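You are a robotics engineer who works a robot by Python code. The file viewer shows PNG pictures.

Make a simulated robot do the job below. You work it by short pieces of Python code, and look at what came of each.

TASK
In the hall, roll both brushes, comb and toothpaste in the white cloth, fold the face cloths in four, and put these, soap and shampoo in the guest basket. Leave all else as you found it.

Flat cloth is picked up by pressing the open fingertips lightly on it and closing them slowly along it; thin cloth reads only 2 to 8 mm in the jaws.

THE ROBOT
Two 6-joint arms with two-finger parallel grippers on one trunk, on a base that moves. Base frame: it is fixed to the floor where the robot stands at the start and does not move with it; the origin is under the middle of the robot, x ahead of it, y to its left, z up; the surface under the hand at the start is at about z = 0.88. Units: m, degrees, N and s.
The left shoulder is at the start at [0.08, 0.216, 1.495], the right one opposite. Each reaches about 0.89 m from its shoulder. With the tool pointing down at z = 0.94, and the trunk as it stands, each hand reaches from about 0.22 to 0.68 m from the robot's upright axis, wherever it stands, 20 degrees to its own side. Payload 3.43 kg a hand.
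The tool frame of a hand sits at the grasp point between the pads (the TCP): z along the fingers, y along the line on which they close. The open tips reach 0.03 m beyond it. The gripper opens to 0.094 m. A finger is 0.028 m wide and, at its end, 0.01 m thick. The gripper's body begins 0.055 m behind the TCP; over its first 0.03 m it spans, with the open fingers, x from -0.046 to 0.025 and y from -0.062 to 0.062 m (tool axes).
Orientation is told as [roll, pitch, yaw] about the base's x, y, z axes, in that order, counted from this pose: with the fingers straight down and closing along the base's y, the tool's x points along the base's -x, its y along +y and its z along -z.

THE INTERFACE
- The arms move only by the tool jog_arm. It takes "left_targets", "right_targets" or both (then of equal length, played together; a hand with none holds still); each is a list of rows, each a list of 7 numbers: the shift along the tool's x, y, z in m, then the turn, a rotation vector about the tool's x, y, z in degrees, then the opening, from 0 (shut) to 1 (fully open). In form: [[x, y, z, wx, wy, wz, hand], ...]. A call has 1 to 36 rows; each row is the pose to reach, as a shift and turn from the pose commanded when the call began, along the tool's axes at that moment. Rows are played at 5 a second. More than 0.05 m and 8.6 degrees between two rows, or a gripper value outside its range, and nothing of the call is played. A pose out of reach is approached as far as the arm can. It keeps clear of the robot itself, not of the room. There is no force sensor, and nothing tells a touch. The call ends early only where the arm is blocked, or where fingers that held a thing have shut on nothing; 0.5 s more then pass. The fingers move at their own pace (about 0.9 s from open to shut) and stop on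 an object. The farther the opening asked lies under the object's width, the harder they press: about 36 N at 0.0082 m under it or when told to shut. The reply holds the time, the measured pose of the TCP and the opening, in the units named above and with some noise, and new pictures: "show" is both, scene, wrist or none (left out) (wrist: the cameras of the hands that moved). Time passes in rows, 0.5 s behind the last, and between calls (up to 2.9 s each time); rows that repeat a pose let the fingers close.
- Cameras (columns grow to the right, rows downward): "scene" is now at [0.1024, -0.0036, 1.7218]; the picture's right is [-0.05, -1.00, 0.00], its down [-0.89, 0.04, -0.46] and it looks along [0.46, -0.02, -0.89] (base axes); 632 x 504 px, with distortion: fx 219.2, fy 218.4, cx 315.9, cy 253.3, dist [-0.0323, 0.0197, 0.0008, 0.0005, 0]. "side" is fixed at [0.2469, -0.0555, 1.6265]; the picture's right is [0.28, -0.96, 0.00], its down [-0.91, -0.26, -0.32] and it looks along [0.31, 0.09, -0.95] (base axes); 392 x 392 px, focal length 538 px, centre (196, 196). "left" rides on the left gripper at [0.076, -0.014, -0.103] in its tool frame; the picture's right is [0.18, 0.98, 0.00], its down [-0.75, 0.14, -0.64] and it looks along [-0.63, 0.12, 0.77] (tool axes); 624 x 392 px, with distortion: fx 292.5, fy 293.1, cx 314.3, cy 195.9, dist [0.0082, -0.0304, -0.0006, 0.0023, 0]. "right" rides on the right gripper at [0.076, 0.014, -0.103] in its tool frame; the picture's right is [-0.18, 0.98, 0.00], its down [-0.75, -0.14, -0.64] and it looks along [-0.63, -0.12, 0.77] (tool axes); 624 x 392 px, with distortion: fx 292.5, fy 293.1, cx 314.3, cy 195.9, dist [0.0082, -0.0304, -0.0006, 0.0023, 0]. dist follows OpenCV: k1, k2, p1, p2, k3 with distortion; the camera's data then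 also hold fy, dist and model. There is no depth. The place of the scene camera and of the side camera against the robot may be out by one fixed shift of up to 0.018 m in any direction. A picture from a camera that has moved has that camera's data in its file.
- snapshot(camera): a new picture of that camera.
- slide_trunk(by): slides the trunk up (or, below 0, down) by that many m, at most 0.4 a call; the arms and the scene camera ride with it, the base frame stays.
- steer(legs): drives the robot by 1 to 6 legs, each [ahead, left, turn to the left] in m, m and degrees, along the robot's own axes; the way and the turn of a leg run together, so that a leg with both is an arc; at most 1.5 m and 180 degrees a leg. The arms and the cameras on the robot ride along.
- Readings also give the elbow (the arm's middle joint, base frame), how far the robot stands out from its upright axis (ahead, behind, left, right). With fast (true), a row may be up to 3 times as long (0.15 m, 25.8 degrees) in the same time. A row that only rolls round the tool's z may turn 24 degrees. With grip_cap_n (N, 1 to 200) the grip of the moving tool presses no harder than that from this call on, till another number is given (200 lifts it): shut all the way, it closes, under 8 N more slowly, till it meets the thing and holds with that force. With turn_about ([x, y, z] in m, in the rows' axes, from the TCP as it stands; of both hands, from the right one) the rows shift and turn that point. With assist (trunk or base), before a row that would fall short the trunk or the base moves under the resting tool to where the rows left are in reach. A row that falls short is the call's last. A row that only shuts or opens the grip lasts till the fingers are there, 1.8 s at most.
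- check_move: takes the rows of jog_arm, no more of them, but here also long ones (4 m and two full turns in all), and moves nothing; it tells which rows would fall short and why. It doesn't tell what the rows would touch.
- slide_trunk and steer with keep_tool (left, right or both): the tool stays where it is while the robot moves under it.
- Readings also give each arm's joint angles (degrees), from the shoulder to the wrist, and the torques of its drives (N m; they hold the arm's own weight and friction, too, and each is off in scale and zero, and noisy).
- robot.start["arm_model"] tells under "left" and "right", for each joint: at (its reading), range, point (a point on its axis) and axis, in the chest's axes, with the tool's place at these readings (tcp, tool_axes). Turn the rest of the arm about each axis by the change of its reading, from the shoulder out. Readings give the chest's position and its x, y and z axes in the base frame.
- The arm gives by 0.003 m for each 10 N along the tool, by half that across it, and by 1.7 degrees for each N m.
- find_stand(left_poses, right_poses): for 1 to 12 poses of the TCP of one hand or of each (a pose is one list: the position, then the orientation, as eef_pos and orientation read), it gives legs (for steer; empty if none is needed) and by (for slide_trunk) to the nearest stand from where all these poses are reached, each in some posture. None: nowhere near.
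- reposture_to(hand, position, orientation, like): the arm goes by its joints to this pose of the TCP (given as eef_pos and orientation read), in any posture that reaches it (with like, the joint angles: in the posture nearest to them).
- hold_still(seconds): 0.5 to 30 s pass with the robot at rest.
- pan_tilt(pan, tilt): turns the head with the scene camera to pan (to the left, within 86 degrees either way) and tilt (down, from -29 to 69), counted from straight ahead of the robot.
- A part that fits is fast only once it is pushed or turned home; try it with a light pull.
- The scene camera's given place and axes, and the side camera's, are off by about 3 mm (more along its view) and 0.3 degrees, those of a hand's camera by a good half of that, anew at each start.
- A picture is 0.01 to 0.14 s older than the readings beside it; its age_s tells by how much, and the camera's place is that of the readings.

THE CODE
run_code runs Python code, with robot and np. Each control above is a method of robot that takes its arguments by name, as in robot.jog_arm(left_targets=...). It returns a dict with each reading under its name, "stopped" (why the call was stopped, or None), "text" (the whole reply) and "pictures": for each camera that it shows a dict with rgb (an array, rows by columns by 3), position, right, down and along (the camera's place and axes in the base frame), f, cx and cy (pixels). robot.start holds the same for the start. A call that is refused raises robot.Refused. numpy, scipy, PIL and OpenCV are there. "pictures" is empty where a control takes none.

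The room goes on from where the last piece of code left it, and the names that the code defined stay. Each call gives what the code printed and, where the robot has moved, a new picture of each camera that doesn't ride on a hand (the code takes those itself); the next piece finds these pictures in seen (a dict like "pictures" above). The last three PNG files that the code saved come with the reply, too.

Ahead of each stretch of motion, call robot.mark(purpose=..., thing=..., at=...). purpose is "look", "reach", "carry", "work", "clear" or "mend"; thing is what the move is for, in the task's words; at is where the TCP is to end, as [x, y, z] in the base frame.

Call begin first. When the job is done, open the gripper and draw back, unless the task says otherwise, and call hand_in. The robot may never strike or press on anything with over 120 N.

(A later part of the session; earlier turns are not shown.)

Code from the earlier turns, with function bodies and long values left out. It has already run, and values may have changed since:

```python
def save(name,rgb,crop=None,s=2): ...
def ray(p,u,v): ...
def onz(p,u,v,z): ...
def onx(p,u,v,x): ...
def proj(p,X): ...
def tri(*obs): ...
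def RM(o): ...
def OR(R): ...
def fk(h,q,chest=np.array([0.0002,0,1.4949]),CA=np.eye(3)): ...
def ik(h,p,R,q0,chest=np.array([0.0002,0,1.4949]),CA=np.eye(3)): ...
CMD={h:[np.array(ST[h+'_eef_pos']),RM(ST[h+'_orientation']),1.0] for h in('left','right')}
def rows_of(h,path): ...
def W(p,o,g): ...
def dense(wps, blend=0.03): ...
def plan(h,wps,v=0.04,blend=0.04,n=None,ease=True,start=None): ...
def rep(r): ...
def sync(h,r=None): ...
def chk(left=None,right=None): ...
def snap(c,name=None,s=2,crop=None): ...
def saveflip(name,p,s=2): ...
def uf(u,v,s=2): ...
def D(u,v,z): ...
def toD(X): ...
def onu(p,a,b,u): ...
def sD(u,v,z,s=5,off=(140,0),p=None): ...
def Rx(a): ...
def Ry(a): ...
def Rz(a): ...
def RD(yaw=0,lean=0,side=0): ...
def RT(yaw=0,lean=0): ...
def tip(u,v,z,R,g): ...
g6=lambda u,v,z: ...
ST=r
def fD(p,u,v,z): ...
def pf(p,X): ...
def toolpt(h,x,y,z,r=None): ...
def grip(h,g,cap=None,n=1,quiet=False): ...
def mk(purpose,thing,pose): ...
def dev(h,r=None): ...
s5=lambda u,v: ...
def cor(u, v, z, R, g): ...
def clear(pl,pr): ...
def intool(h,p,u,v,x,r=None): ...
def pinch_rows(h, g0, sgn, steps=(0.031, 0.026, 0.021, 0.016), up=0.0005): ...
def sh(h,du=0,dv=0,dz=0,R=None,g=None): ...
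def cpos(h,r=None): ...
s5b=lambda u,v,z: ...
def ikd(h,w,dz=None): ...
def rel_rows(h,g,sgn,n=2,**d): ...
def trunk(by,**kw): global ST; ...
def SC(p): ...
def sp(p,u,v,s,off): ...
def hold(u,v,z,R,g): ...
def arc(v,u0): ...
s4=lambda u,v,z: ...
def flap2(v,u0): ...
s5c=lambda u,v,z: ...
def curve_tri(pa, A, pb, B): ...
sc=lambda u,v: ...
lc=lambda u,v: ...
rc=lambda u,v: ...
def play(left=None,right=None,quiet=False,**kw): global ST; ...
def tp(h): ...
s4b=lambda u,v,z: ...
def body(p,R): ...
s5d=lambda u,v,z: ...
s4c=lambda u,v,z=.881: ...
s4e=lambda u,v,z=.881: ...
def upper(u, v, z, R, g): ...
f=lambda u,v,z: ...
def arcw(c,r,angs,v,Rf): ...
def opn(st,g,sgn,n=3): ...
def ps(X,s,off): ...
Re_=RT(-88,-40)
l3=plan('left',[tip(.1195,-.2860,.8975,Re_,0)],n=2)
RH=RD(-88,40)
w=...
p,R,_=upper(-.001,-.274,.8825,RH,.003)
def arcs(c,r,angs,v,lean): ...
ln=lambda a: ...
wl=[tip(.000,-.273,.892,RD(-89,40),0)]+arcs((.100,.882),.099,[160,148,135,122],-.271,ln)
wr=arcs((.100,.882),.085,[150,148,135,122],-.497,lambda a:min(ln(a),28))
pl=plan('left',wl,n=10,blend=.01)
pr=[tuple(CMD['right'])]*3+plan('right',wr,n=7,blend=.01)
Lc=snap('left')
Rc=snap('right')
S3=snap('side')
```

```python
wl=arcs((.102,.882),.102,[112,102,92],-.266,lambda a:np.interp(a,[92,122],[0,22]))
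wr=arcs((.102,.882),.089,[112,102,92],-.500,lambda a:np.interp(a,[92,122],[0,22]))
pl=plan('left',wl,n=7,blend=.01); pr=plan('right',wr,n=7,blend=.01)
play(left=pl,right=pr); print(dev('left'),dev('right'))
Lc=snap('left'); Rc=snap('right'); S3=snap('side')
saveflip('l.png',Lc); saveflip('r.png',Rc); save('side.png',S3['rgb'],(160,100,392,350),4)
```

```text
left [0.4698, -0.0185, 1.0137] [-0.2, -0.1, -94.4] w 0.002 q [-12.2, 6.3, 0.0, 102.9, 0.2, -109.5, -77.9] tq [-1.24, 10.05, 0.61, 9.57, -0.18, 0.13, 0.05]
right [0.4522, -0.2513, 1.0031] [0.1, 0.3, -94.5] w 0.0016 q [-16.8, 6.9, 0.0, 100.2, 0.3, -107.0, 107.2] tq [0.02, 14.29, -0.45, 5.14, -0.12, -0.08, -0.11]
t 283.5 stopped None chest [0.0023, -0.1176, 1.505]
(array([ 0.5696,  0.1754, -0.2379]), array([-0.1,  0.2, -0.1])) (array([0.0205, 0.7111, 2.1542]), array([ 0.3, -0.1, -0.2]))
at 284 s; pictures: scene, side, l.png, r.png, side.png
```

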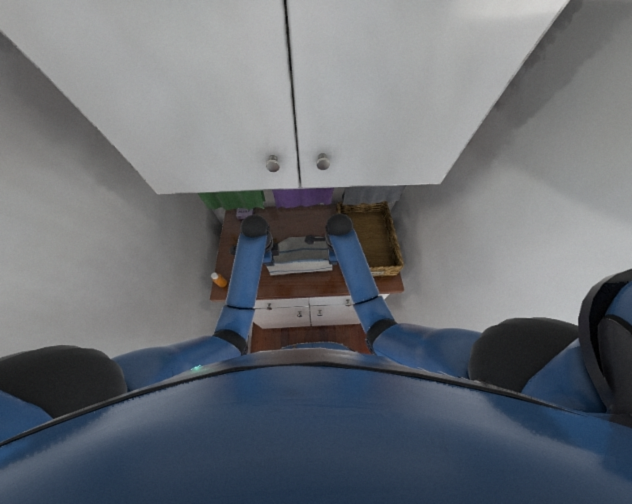

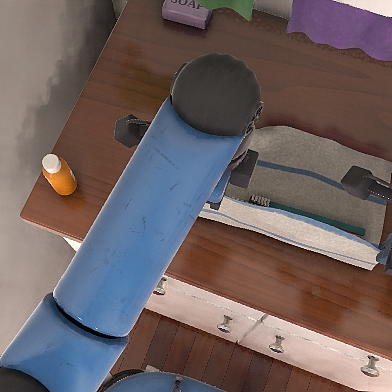

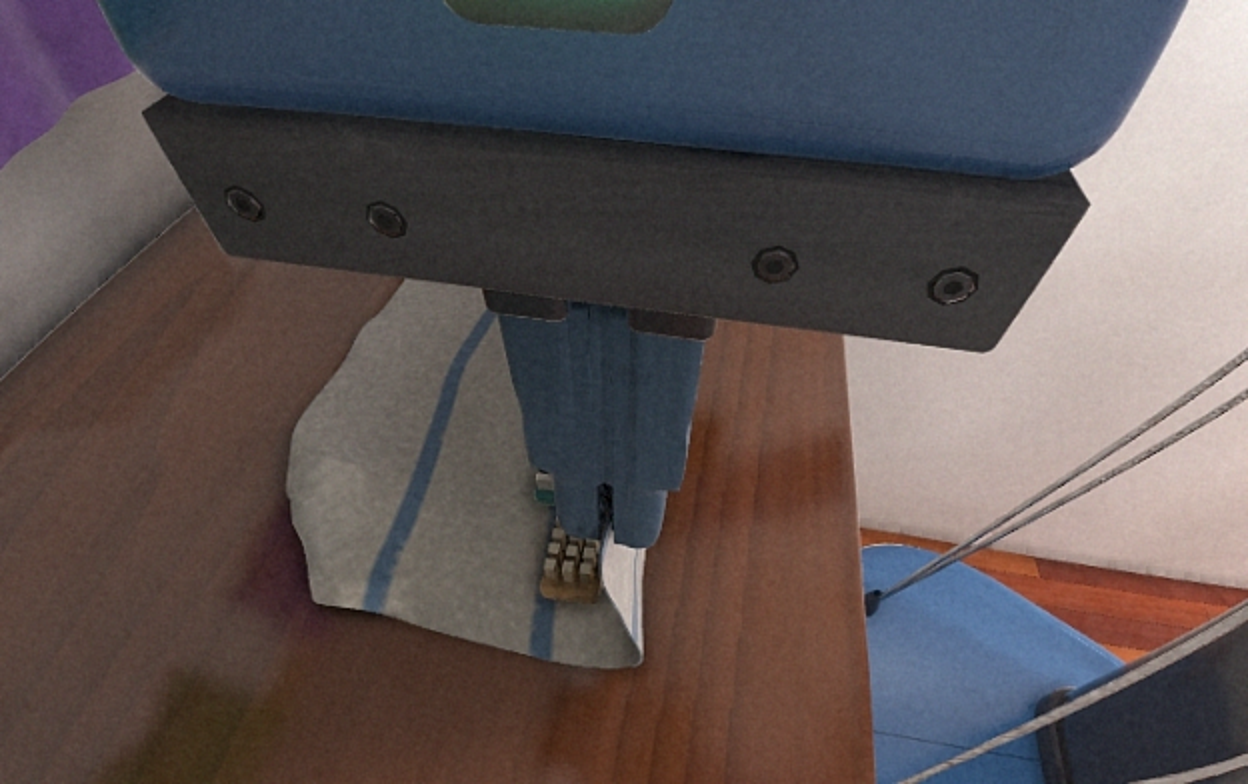

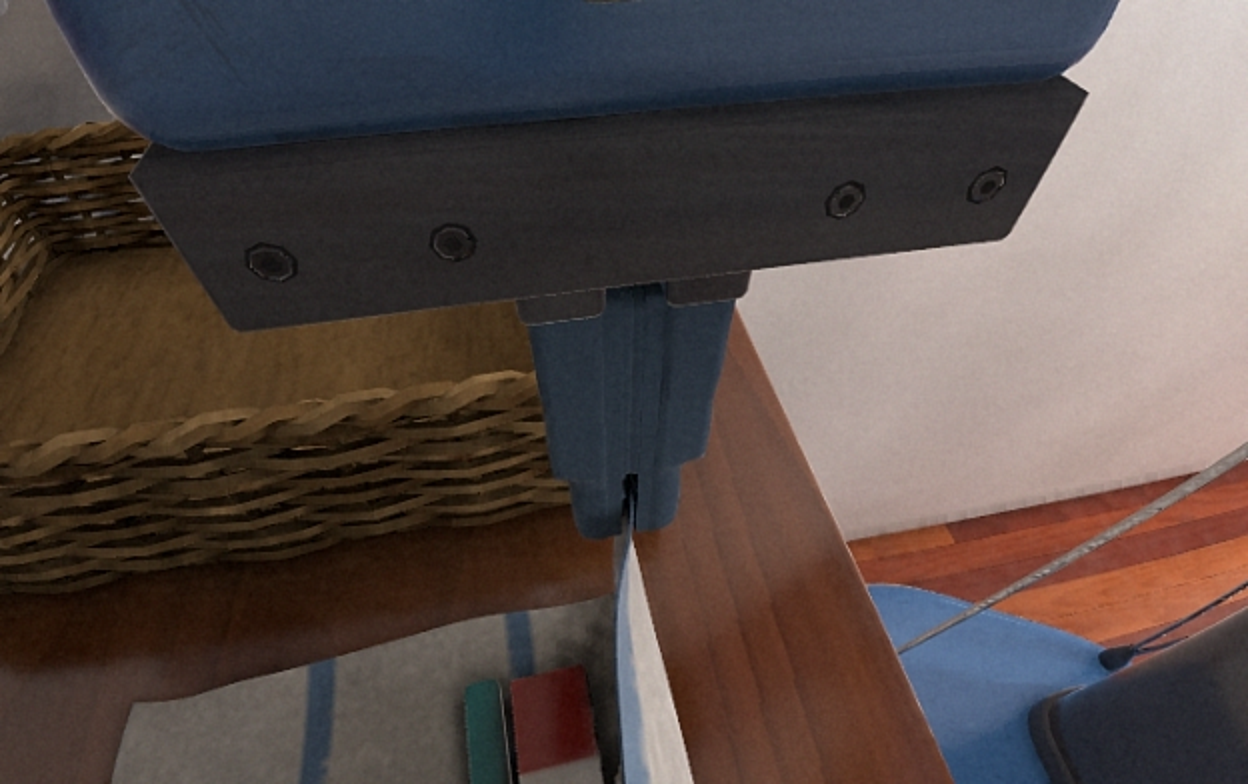

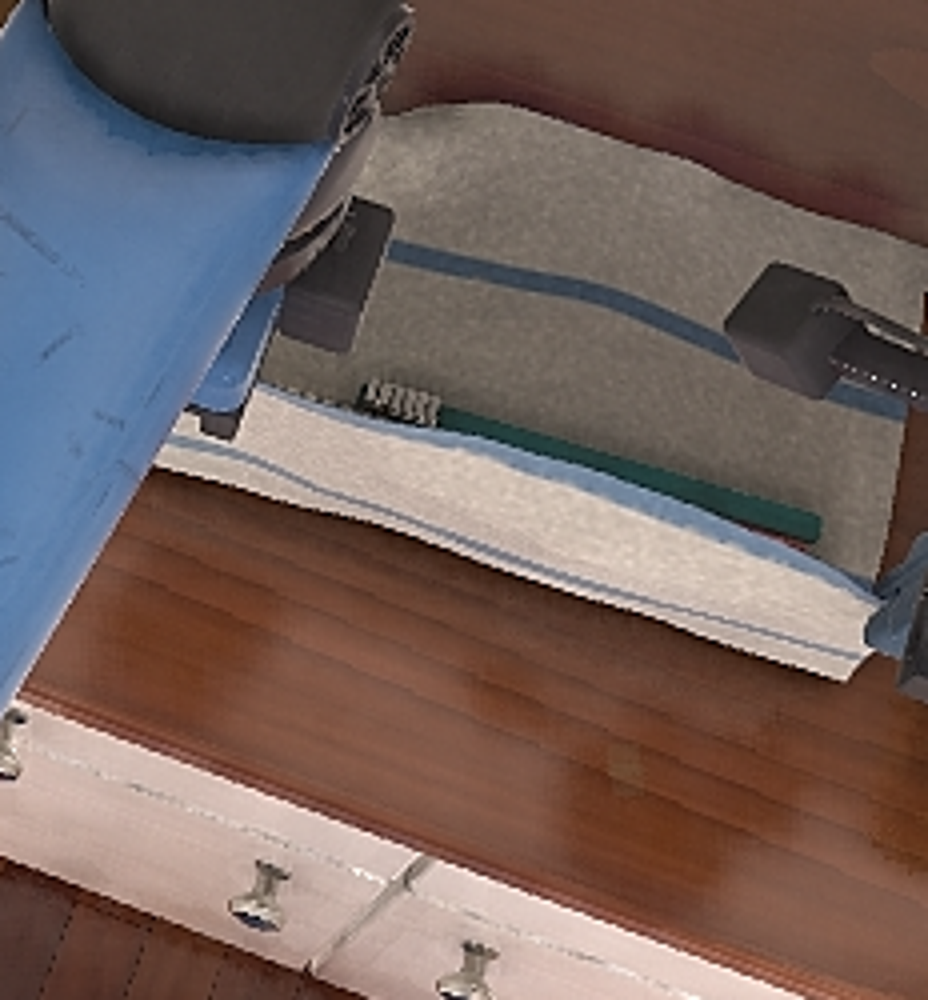

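```python
print('root',[s4e(*q,.889) for q in [(160,470),(400,525),(600,600),(845,680)]])
lnb=lambda a:np.interp(a,[92,130,170],[0,28,40])
wl=[tip(.102+.101*np.cos(np.radians(a)),np.interp(a,[92,150],[-.266,-.272]),.882+.101*np.sin(np.radians(a)),RD(-90,lnb(a)),0) for a in(110,130,150,165)]+[tip(-.003,-.273,.8865,RD(-89,40),0)]
wr=[tip(.102+.088*np.cos(np.radians(a)),np.interp(a,[92,150],[-.500,-.498]),.882+.088*np.sin(np.radians(a)),RD(-90,lnb(a)),0) for a in(110,130,150,162)]+[tip(.012,-.498,.897,RD(-90,40),0)]
pl=plan('left',wl,n=9,blend=.01); pr=plan('right',wr,n=9,blend=.01)
mk('mend','white cloth',pl[-1])
play(left=pl,right=pr,quiet=True)
p,R,_=CMD['left']
a=[(p,R,.012/.094),(p-R[:,1]*.004,R,.02/.094),(p-R[:,1]*.012,R,.034/.094),(p-R[:,1]*.012,R,.034/.094)]
a+=plan('left',[tip(-.02,-.275,.915,RD(-89,34),.036),tip(.05,-.33,.935,RD(-90,10),.042),tip(.080,-.352,.925,RD(-90,0),.042)],v=.04,blend=.02,start=a[-1])
print(clear(a,[tuple(CMD['right'])]).min())
mk('reach','comb',a[-1])
play(left=a)
Lc=snap('left'); Rc=snap('right'); S3=snap('side')
saveflip('l.png',Lc); save('side.png',S3['rgb'],(160,100,392,350),4)
```

```text
root [array([ 0.086 , -0.2544,  0.889 ]), array([ 0.0966, -0.3411,  0.889 ]), array([ 0.0952, -0.4152,  0.889 ]), array([ 0.0976, -0.5026,  0.889 ])]
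0.091
left [0.4444, -0.103, 0.955] [-0.1, 0.2, -94.4] w 0.0417 q [-25.2, 6.7, 0.0, 91.9, -0.1, -98.7, -65.1] tq [-1.12, 10.29, 0.47, 9.68, -0.18, 0.15, 0.08]
right [0.3459, -0.2413, 0.9213] [40.1, 0.3, -94.2] w 0.0016 q [-39.8, -26.1, 0.0, 107.3, -31.1, -52.5, 142.8] tq [0.16, 1.26, -0.33, 5.12, -0.46, 0.22, -0.11]
t 288.7 stopped None chest [0.002, -0.1176, 1.505]
at 289 s; pictures: scene, side, l.png, side.png
```

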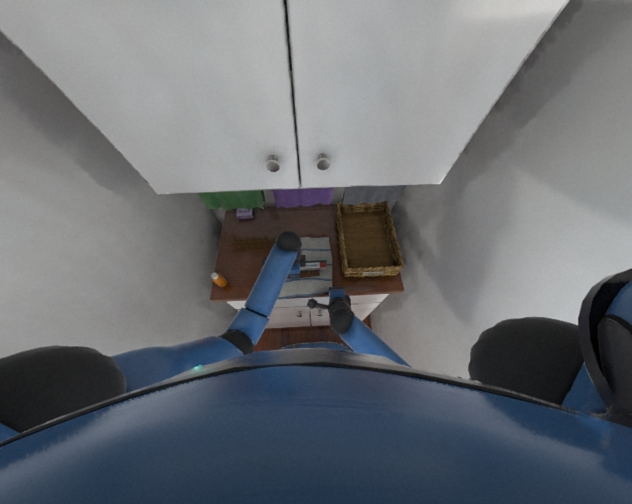

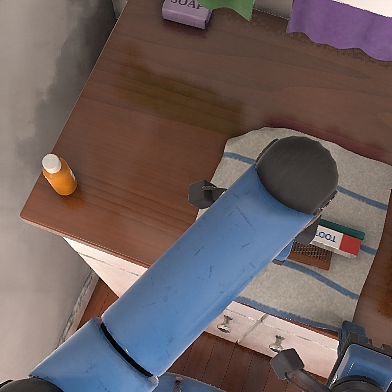

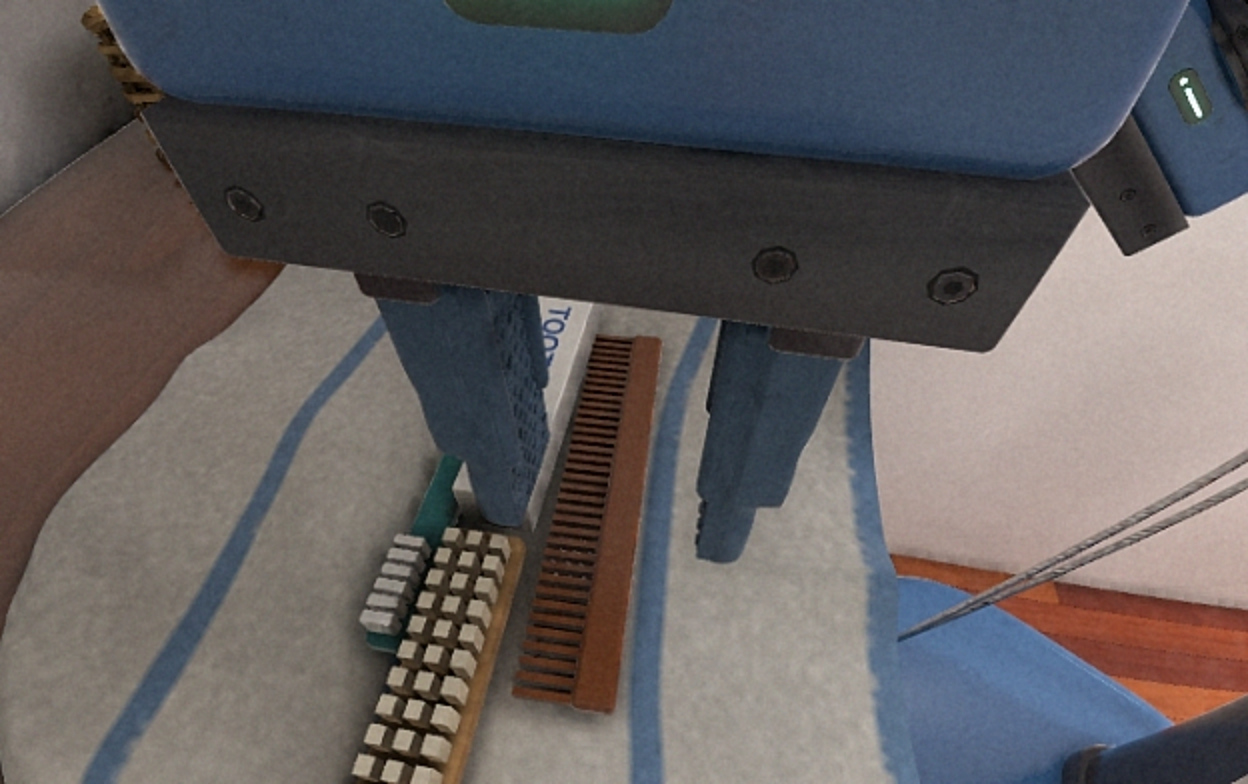

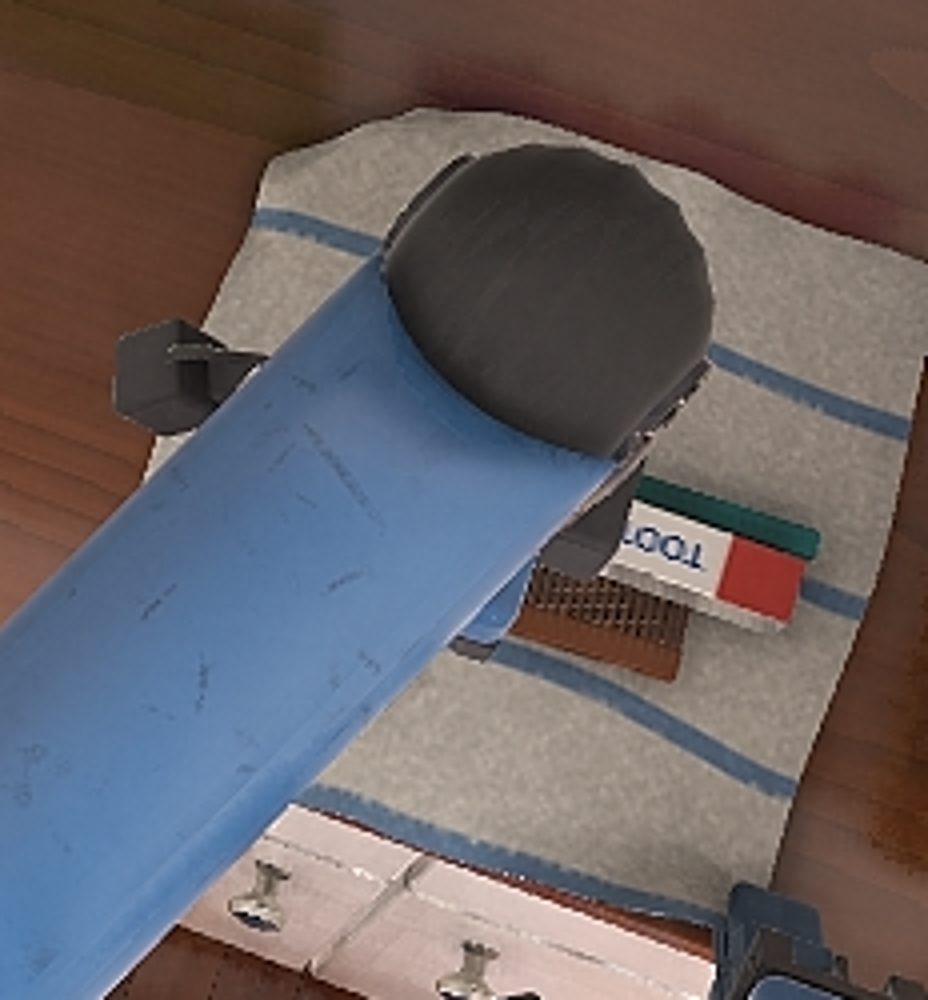

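```python
print('comb',[fD(Lc,*q,.887).round(4) for q in [(513,692),(612,708),(598,337),(661,338)]])
print('brush near',[fD(Lc,*q,.891).round(4) for q in [(522,545),(458,780)]],'carton',fD(Lc,533,527,.883).round(4),fD(Lc,590,305,.902).round(4))
print('tb',[fD(Lc,*q,.889).round(4) for q in [(366,640),(443,458)]],s4e(820,530,.889))
Rq=RD(-88.5,0)
pl=plan('left',[upper(.085,-.374,.900,Rq,.042),upper(.085,-.374,.8868,Rq,.042)],n=4,blend=.005)
mk('reach','comb',pl[-1])
play(left=pl,quiet=True); print(dev('left'))
pl=plan('left',[upper(.068,-.374,.8868,Rq,.042)],n=4)+[upper(.068,-.374,.893,Rq,.042)]
play(left=pl,quiet=True); print(dev('left'))
Lc=snap('left'); saveflip('l.png',Lc)
```

```text
comb [array([ 0.1005, -0.3087,  0.887 ]), array([ 0.0739, -0.3097,  0.887 ]), array([ 0.1054, -0.4424,  0.887 ]), array([ 0.0799, -0.4466,  0.887 ])]
brush near [array([ 0.109 , -0.3474,  0.891 ]), array([ 0.1069, -0.287 ,  0.891 ])] carton [ 0.1093 -0.3575  0.883 ] [ 0.1086 -0.4446  0.902 ]
tb [array([ 0.1438, -0.3135,  0.889 ]), array([ 0.145 , -0.3739,  0.889 ])] [ 0.1467 -0.4809  0.889 ]
(array([ 0.1787, -0.2928,  1.4   ]), array([ 0.2, -0.1, -0.2]))
(array([ 0.4057,  0.0505, -0.2   ]), array([ 0.2, -0. , -0.2]))
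at 291 s; pictures: scene, side, l.png
```

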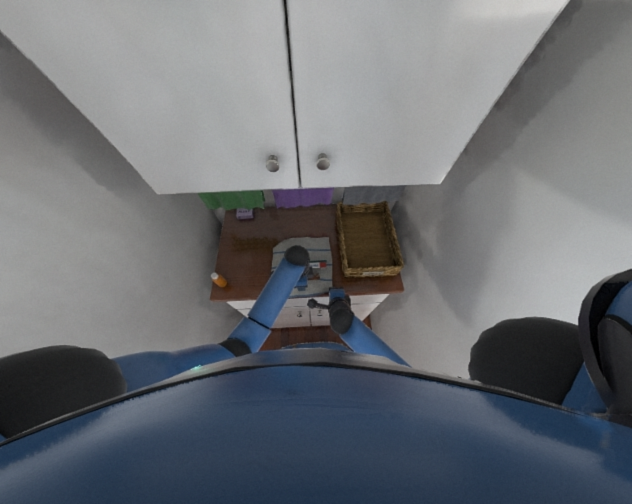

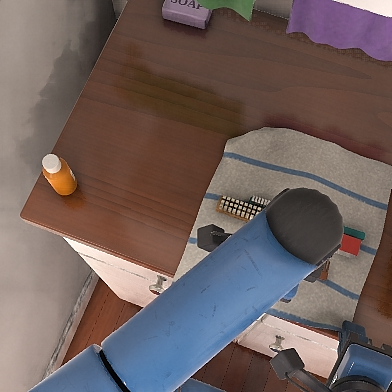

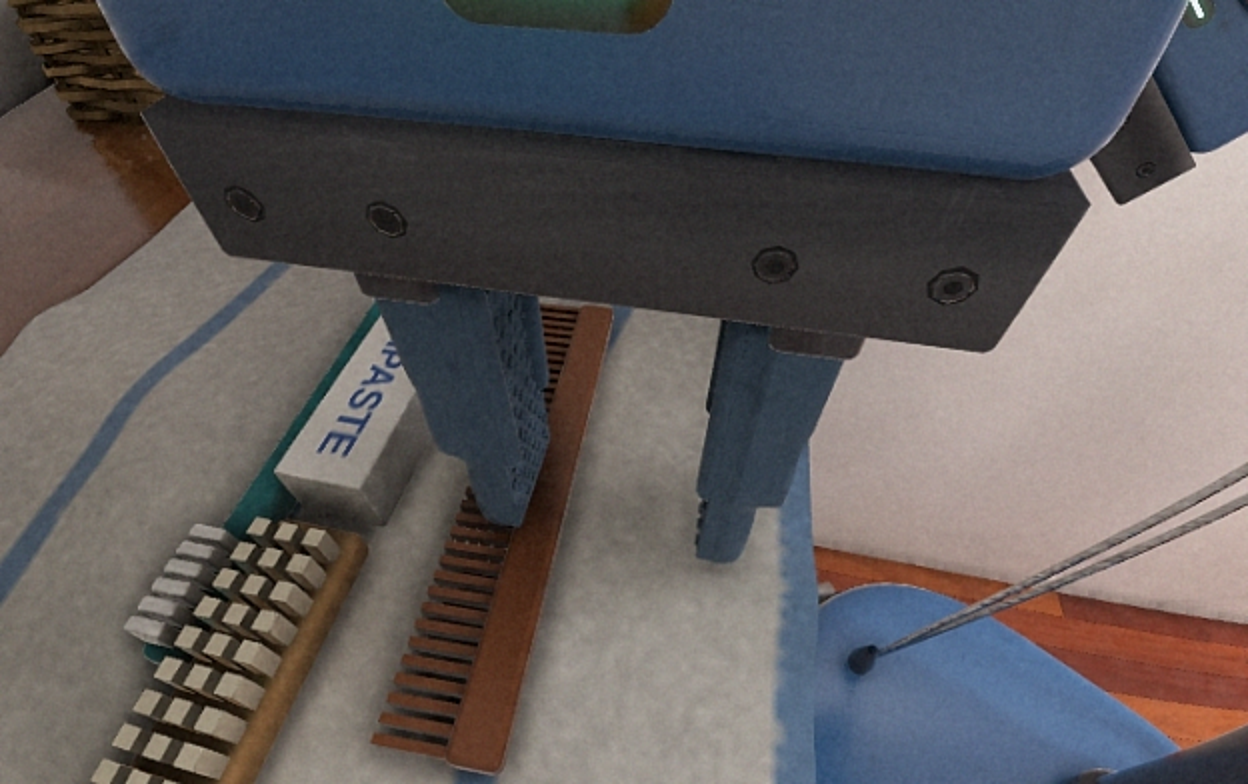

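```python
Lc=snap('left'); Rc=snap('right'); S3=snap('side')
saveflip('l.png',Lc); saveflip('r.png',Rc); save('side.png',S3['rgb'],(160,100,392,350),4)
```

```text
at 291 s; pictures: l.png, r.png, side.png
```

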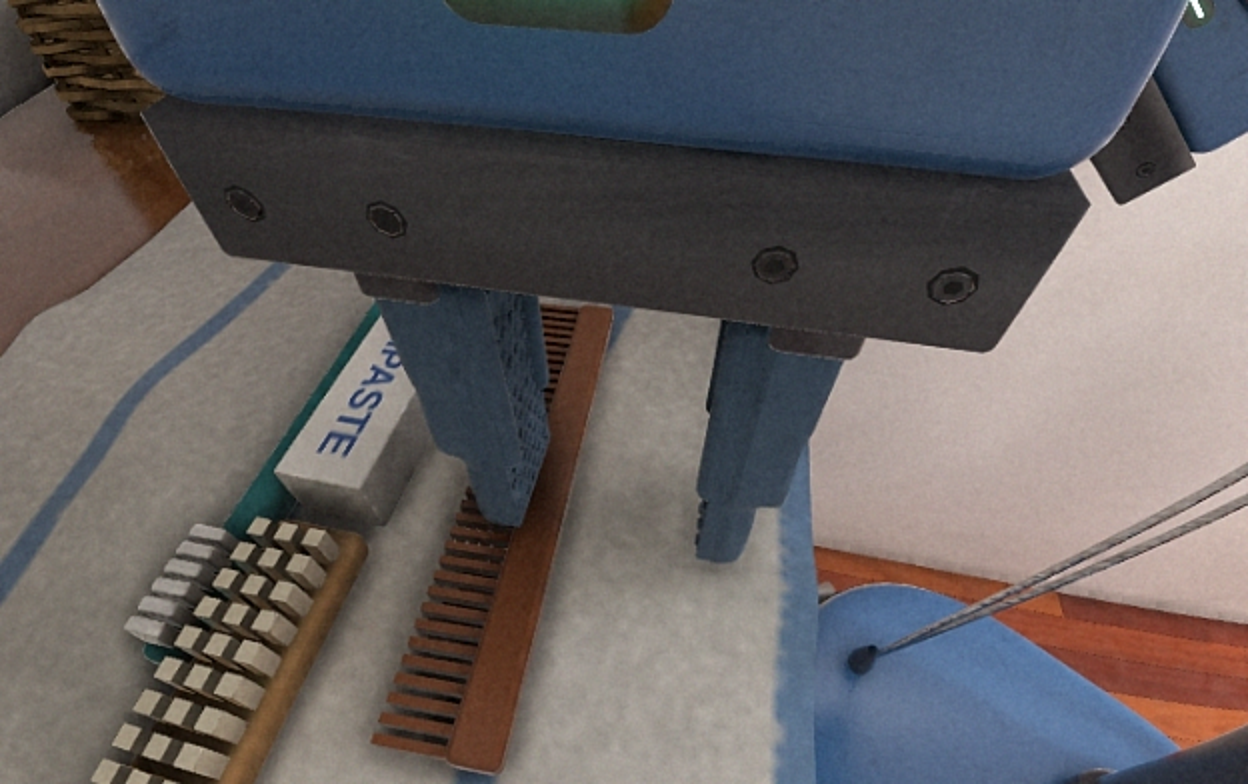

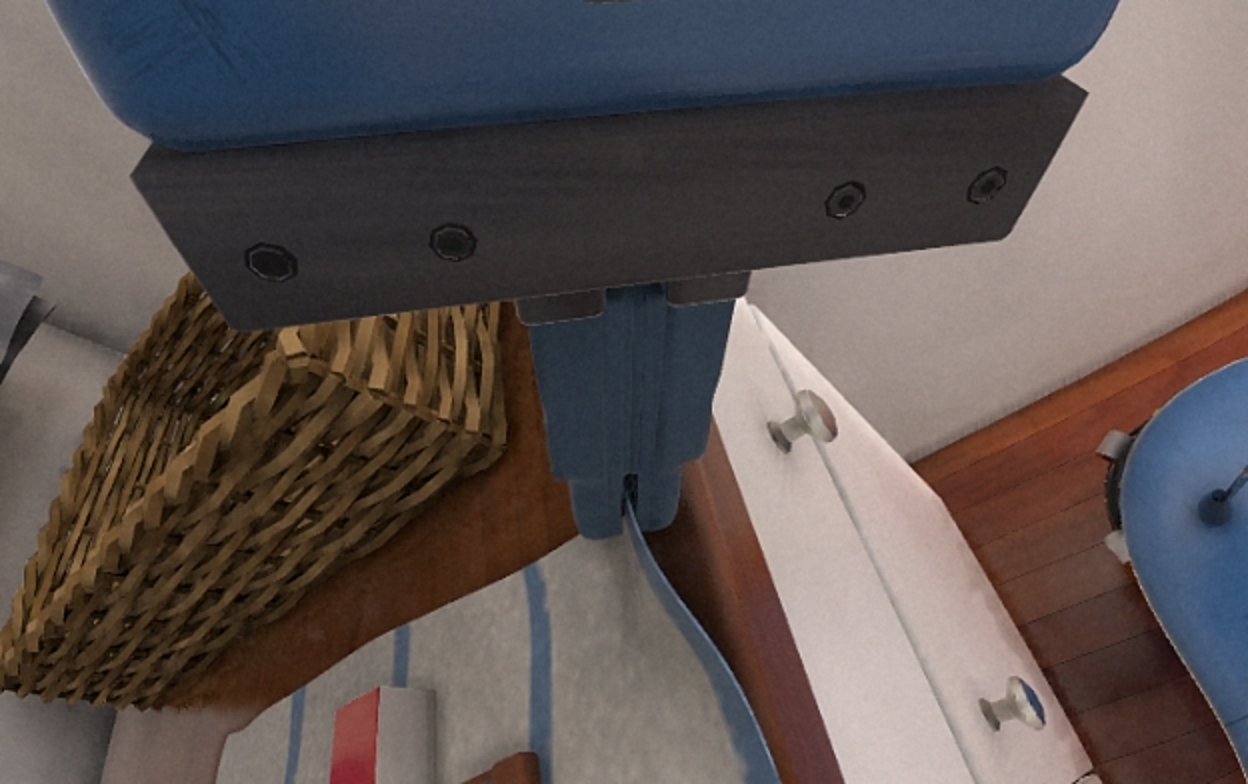

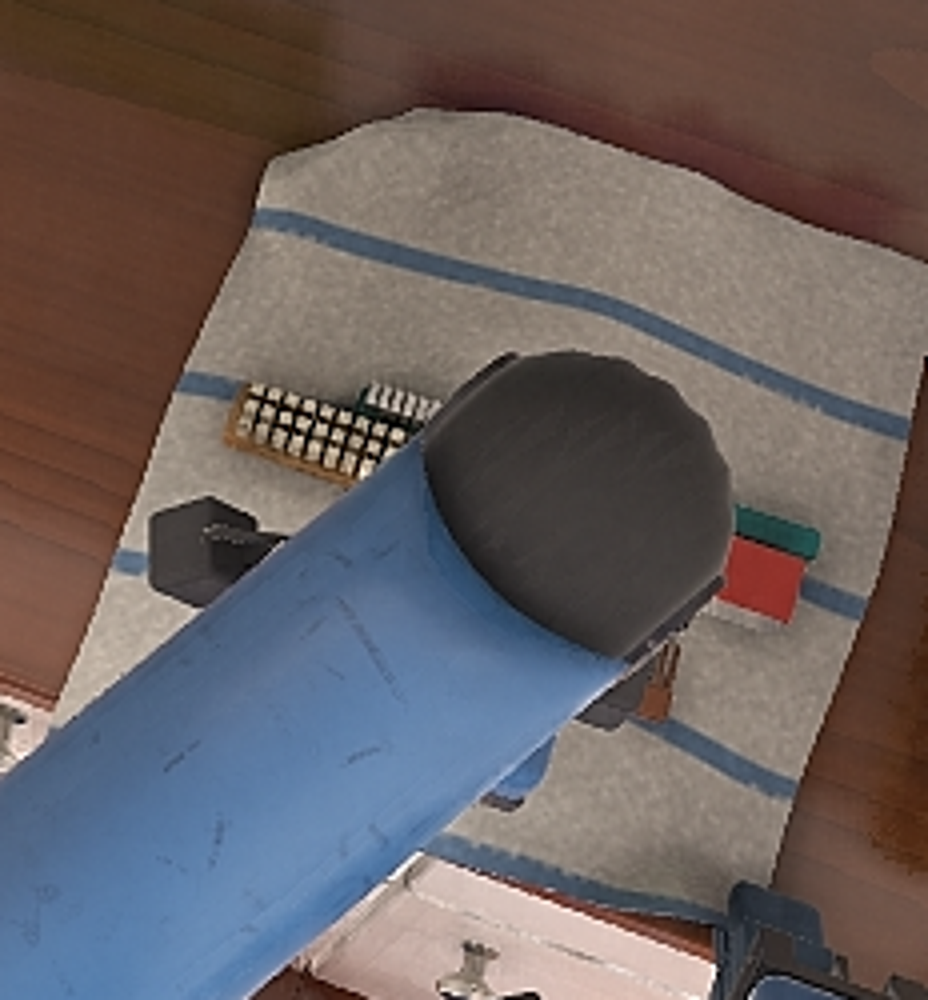

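```python
for n,(a,b,z) in dict(c_far_left=(372,741,.886),c_near_left=(500,772,.886),c_near_right=(611,308,.886),c_far_mid=(467,492,.886),
   cart_near_left_top=(333,484,.902),cart_far_left_top=(277,468,.902),cart_near_left_bot=(380,524,.882),brush_nr=(366,540,.890),brush_nl=(247,783,.888),tb_head=(146,655,.887)).items():
    print(n,fD(Lc,a,b,z).round(4))
print(tp('left'),tp('right'))
print(s4e(795,622,.902),s4e(803,560,.902),s4e(818,555,.888),s4e(228,443,.89),s4e(245,385,.89),s4e(668,718,.886),s4e(680,648,.886))
```

```text
c_far_left [ 0.0863 -0.31    0.886 ]
c_near_left [ 0.0586 -0.3103  0.886 ]
c_near_right [ 0.0661 -0.4487  0.886 ]
c_far_mid [ 0.0885 -0.3693  0.886 ]
cart_near_left_top [ 0.1144 -0.3567  0.902 ]
cart_far_left_top [ 0.1302 -0.358   0.902 ]
cart_near_left_bot [ 0.1092 -0.3574  0.882 ]
brush_nr [ 0.1063 -0.3495  0.89  ]
brush_nl [ 0.1064 -0.2975  0.888 ]
tb_head [ 0.1436 -0.3143  0.887 ]
[ 0.047  -0.3745  0.893 ] [ 0.012 -0.498  0.897]
[ 0.1073 -0.4784  0.902 ] [ 0.1294 -0.4754  0.902 ] [ 0.1379 -0.4828  0.888 ] [ 0.1037 -0.2738  0.89  ] [ 0.1265 -0.2722  0.89  ] [ 0.0643 -0.4494  0.886 ] [ 0.0894 -0.4466  0.886 ]
at 291 s; pictures: none, as the robot has not moved
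```

```python
RC=RD(-88,0)
a=tip(.0755,-.378,.894,RC,.036); b=tip(.0755,-.378,.8833,RC,.036)
mk('reach','comb',b)
play(left=plan('left',[a,b],v=.015,blend=.004),quiet=True)
print(dev('left'))
Lc=snap('left'); saveflip('l0.png',Lc)
```

```text
(array([ 0.2615, -0.0838, -0.5   ]), array([ 0.2,  0.1, -0.2]))
at 292 s; pictures: scene, side, l0.png
```

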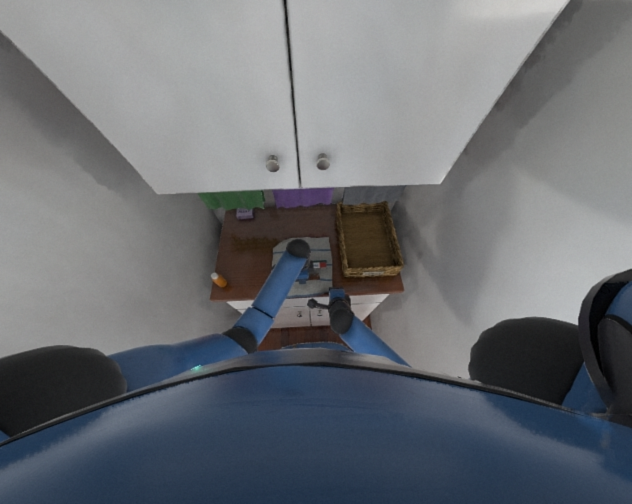

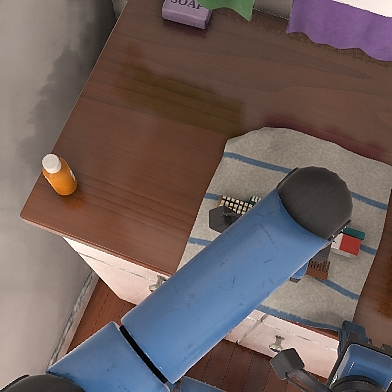

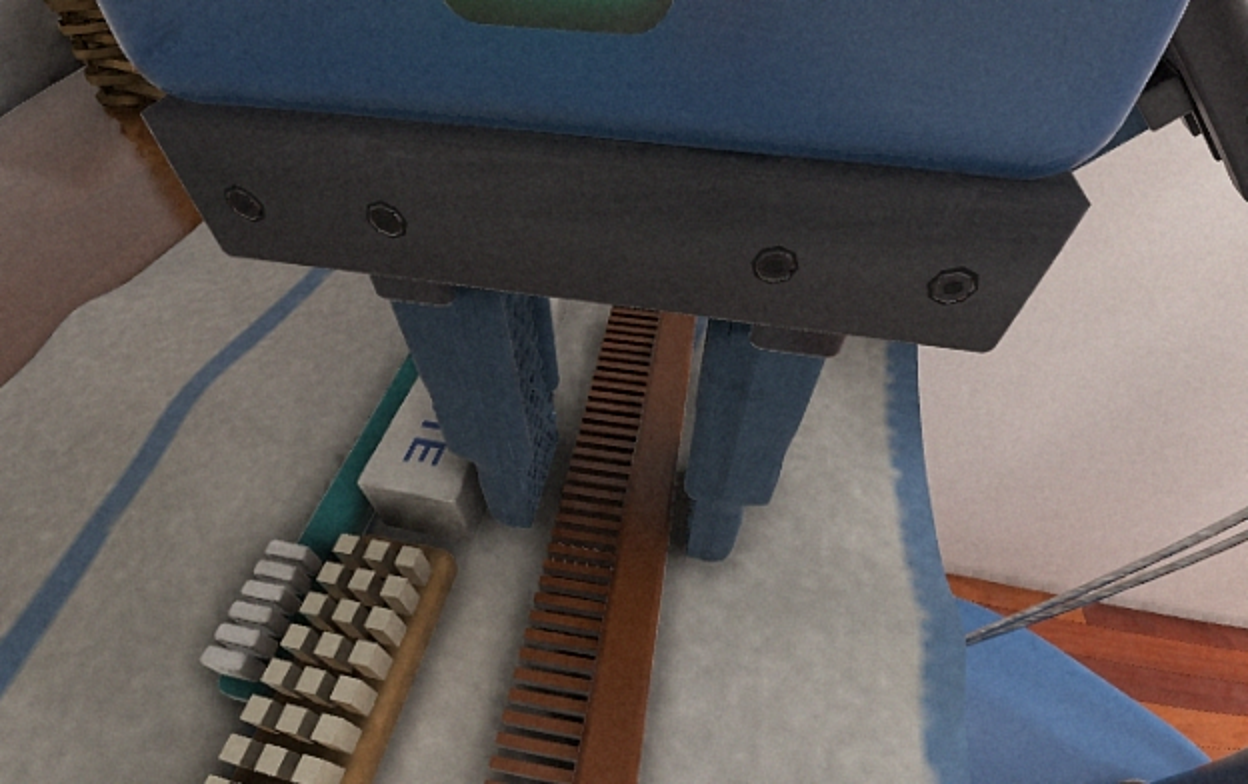

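```python
grip('left',0.0,cap=14,n=1,quiet=True)
print(ST['left_gripper_opening'] if 'left_gripper_opening' in ST else [k for k in ST if 'left' in k])
rep(ST)
```

```text
['left_eef_pos', 'left_orientation', 'left_width', 'left_joint angles', 'left_joint torques', 'left_elbow', "left joints allow a turn about the tool's z of", 'trunk travel left (down, up)']
left [0.4384, -0.1288, 0.9126] [-0.1, 0.2, -92.4] w 0.0285 q [-28.8, 8.2, 0.0, 82.3, -0.1, -90.7, -59.4] tq [-0.7, 10.86, 0.61, 9.44, -0.09, 0.03, 0.06]
right [0.3461, -0.2414, 0.9212] [40.1, 0.3, -94.2] w 0.0016 q [-39.8, -26.1, 0.0, 107.3, -31.1, -52.5, 142.8] tq [0.05, 1.14, -0.21, 5.33, -0.44, 0.22, -0.14]
t 293.4 stopped None chest [0.0024, -0.1178, 1.505]
at 293 s; pictures: scene, side
```

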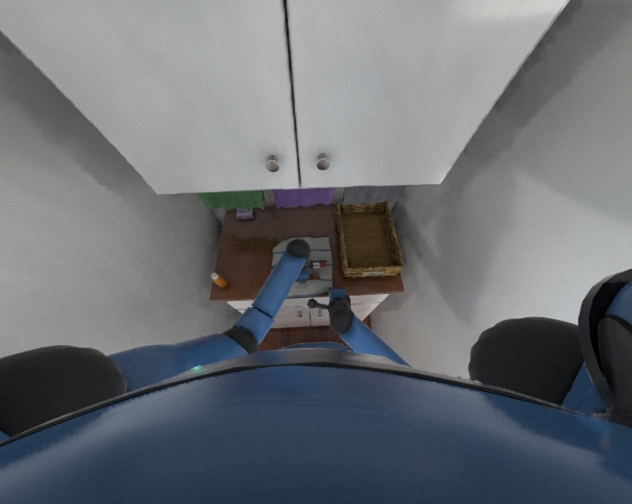

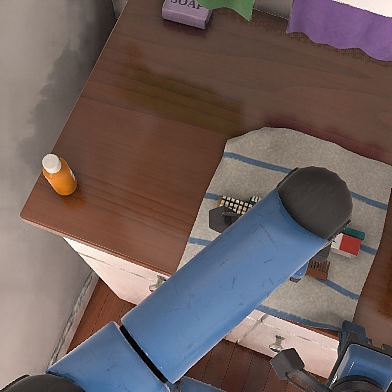

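```python
RC=RD(-90,0)
w=[tip(.0765,-.378,.912,RD(-88,0),0),tip(.178,-.374,.912,RC,0),tip(.178,-.374,.8850,RC,0)]
mk('carry','comb',w[-1])
play(left=plan('left',w,v=.022,blend=.012),quiet=True)
print(dev('left'),ST['left_width'])
Lc=snap('left'); saveflip('l0.png',Lc)
```

```text
(array([ 0.7415,  0.0492, -0.7   ]), array([0.1, 0.1, 0.2])) 0.0285
at 296 s; pictures: scene, side, l0.png
```

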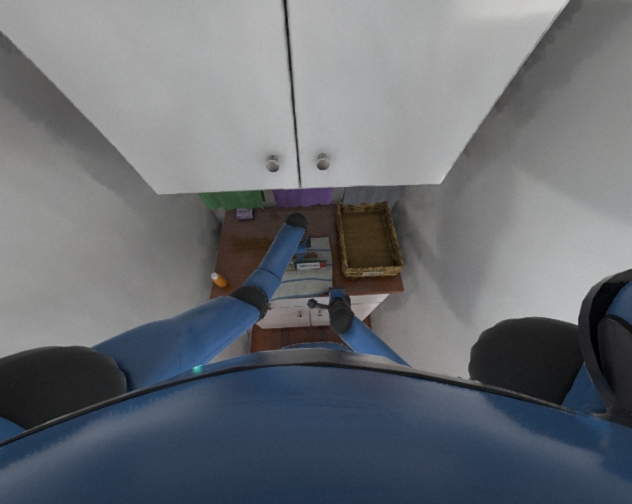

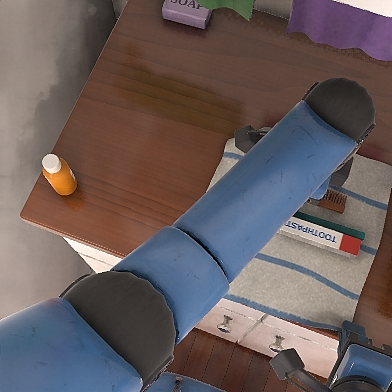

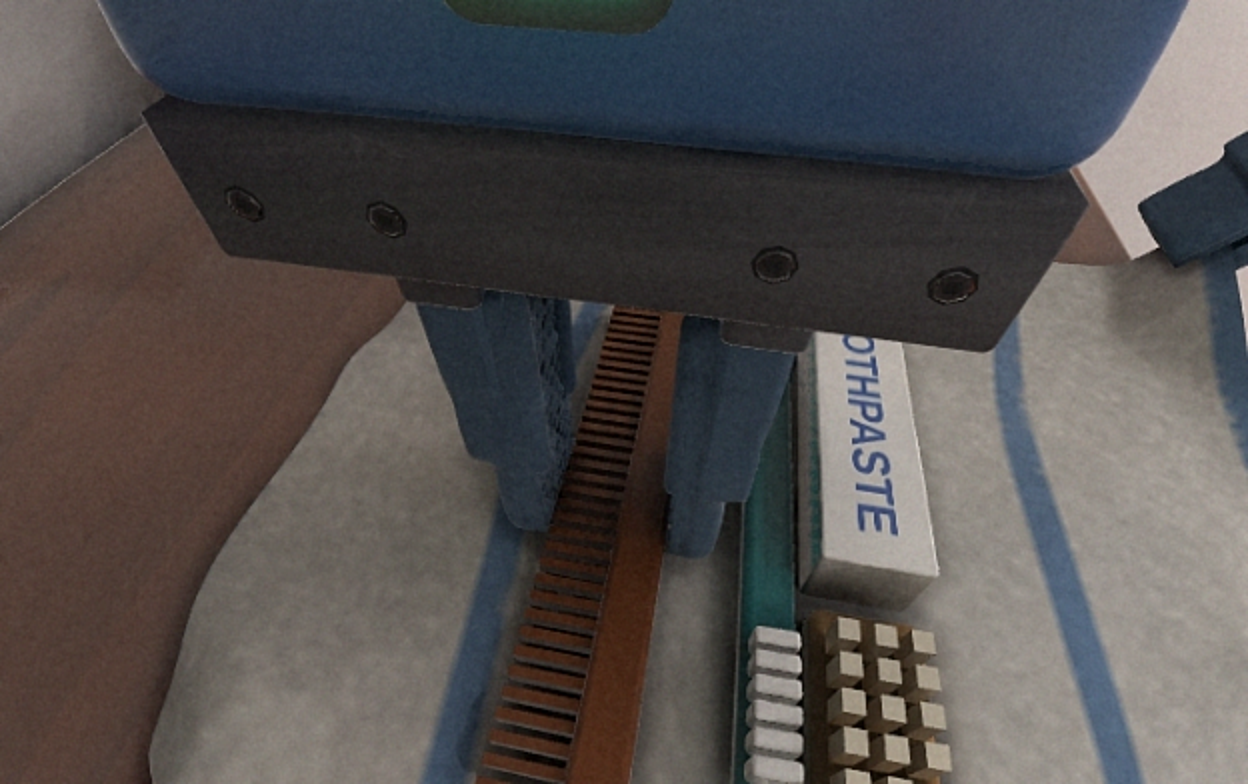

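```python
w=[tip(.154,-.374,.8852,RC,0)]
mk('work','brushes and toothpaste',w[-1])
play(left=plan('left',w,n=8),quiet=True)
print(dev('left'),ST['left_width'])
Lc=snap('left'); saveflip('l0.png',Lc); S3=snap('side'); save('side.png',S3['rgb'],(160,100,392,350),4)
```

```text
(array([ 0.7738,  0.0521, -0.2   ]), array([0.1, 0.1, 0.2])) 0.0285
at 298 s; pictures: scene, side, l0.png, side.png
```

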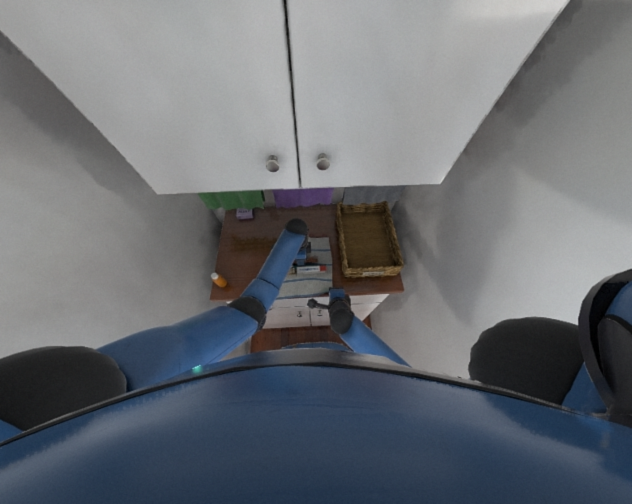

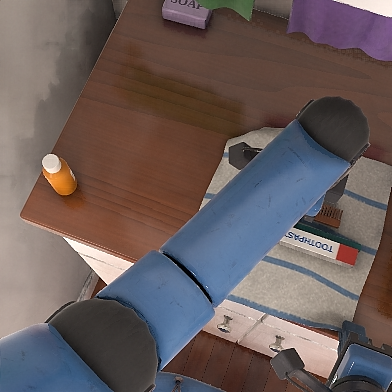

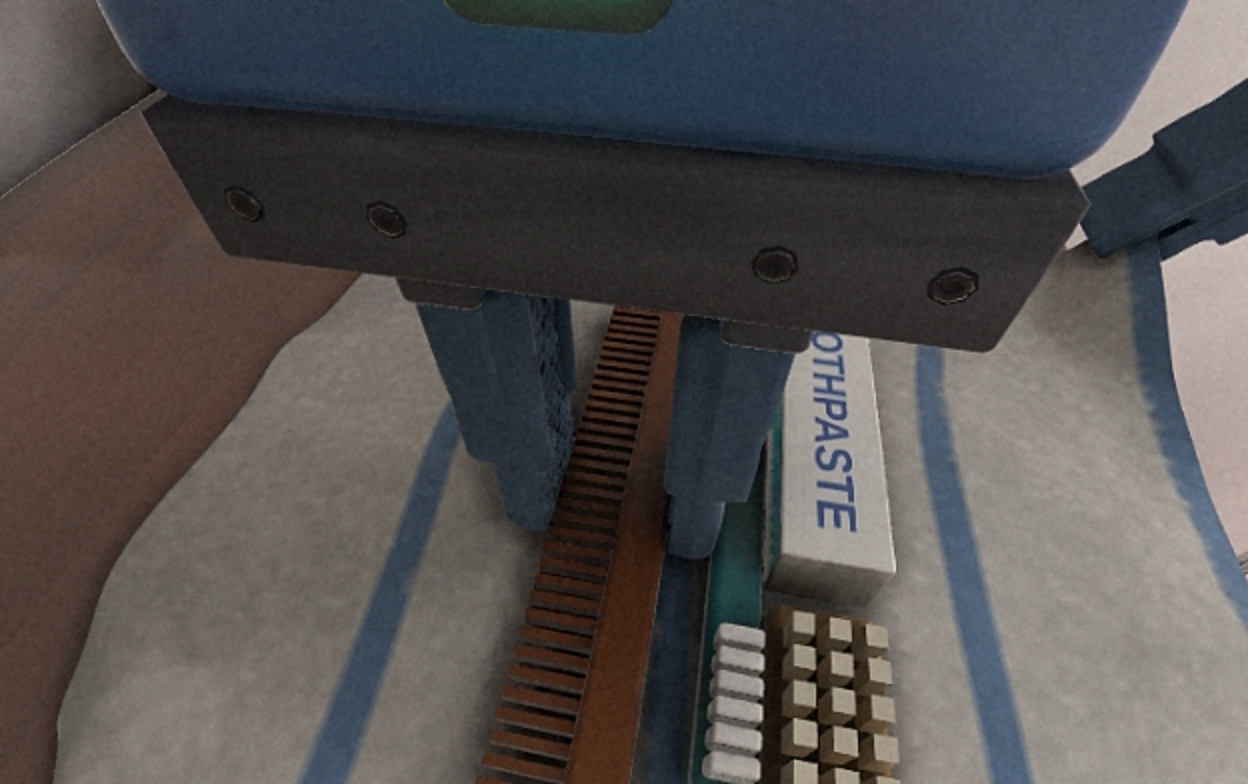

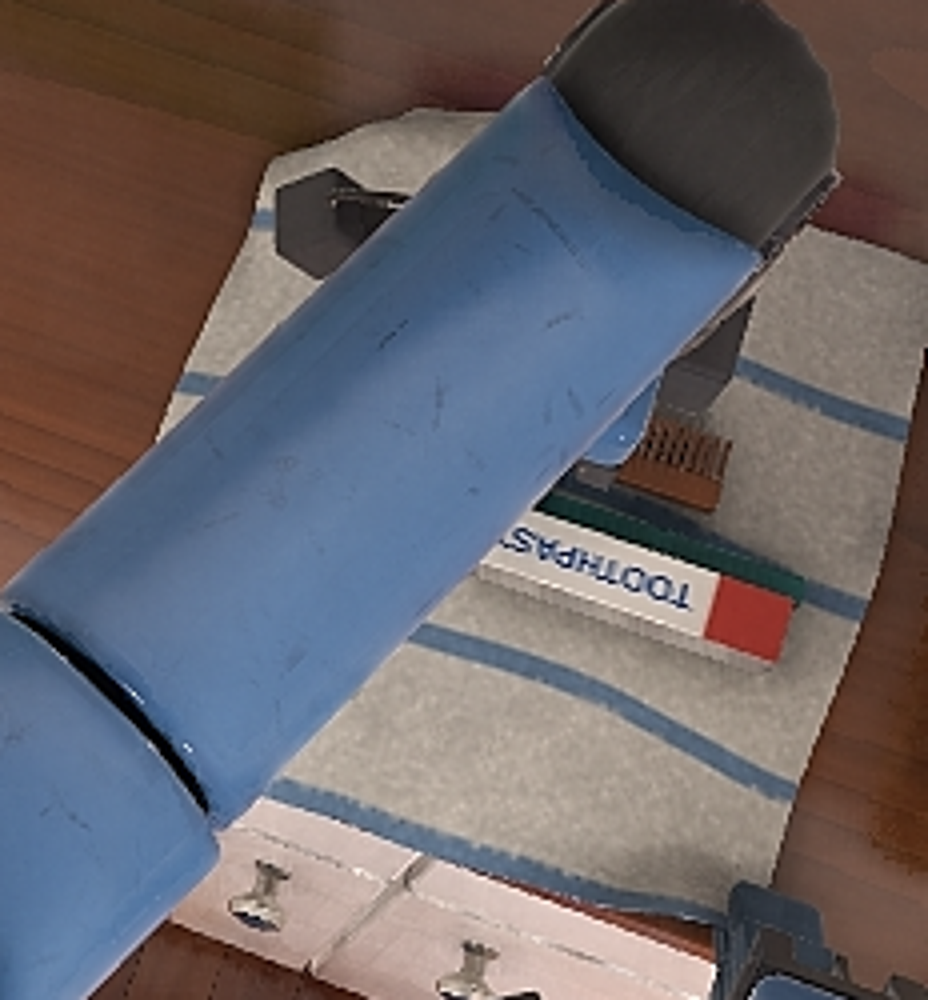

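```python
for n,(a,b,z) in dict(cart_fl=(781,553,.902),cart_nl=(895,573,.902),cart_nr=(869,338,.902),cart_nl_bot=(863,596,.882),
  br_n1=(888,628,.900),br_n2=(898,772,.900),br_f1=(790,614,.900),br_f2=(783,765,.900),tb_far=(705,600,.886),tb_far2=(690,770,.886),stripe1=(1003,770,.882),stripe1b=(930,360,.882)).items():
    print(n,fD(Lc,a,b,z).round(4))
print(s4e(777,660,.902),s4e(793,600,.902),s4e(490,563,.902),s4e(530,513,.902),s4e(803,580,.888))
```

```text
cart_fl [ 0.1172 -0.3559  0.902 ]
cart_nl [ 0.0941 -0.3559  0.902 ]
cart_nr [ 0.0938 -0.4247  0.902 ]
cart_nl_bot [ 0.094  -0.3587  0.882 ]
br_n1 [ 0.0959 -0.345   0.9   ]
br_n2 [ 0.0963 -0.3204  0.9   ]
br_f1 [ 0.1149 -0.3442  0.9   ]
br_f2 [ 0.1158 -0.318   0.9   ]
tb_far [ 0.1306 -0.3493  0.886 ]
tb_far2 [ 0.1303 -0.3163  0.886 ]
stripe1 [ 0.0684 -0.3276  0.882 ]
stripe1b [ 0.0673 -0.4403  0.882 ]
[ 0.0923 -0.4761  0.902 ] [ 0.1145 -0.4758  0.902 ] [ 0.0907 -0.3742  0.902 ] [ 0.1126 -0.3819  0.902 ] [ 0.1273 -0.4801  0.888 ]
at 298 s; pictures: none, as the robot has not moved
```

```python
w=[tip(.157,-.374,.889,RC,0),tip(.157,-.374,.912,RC,0),tip(.108,-.374,.912,RC,0),tip(.108,-.374,.9042,RC,0)]
mk('carry','comb',w[-1])
play(left=plan('left',w,v=.016,blend=.008),quiet=True)
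print(dev('left'),ST['left_width'])
Lc=snap('left'); saveflip('l0.png',Lc)
```

```text
(array([ 1.1544, -0.0687, -0.1   ]), array([0.1, 0.2, 0.2])) 0.0285
at 299 s; pictures: scene, side, l0.png
```

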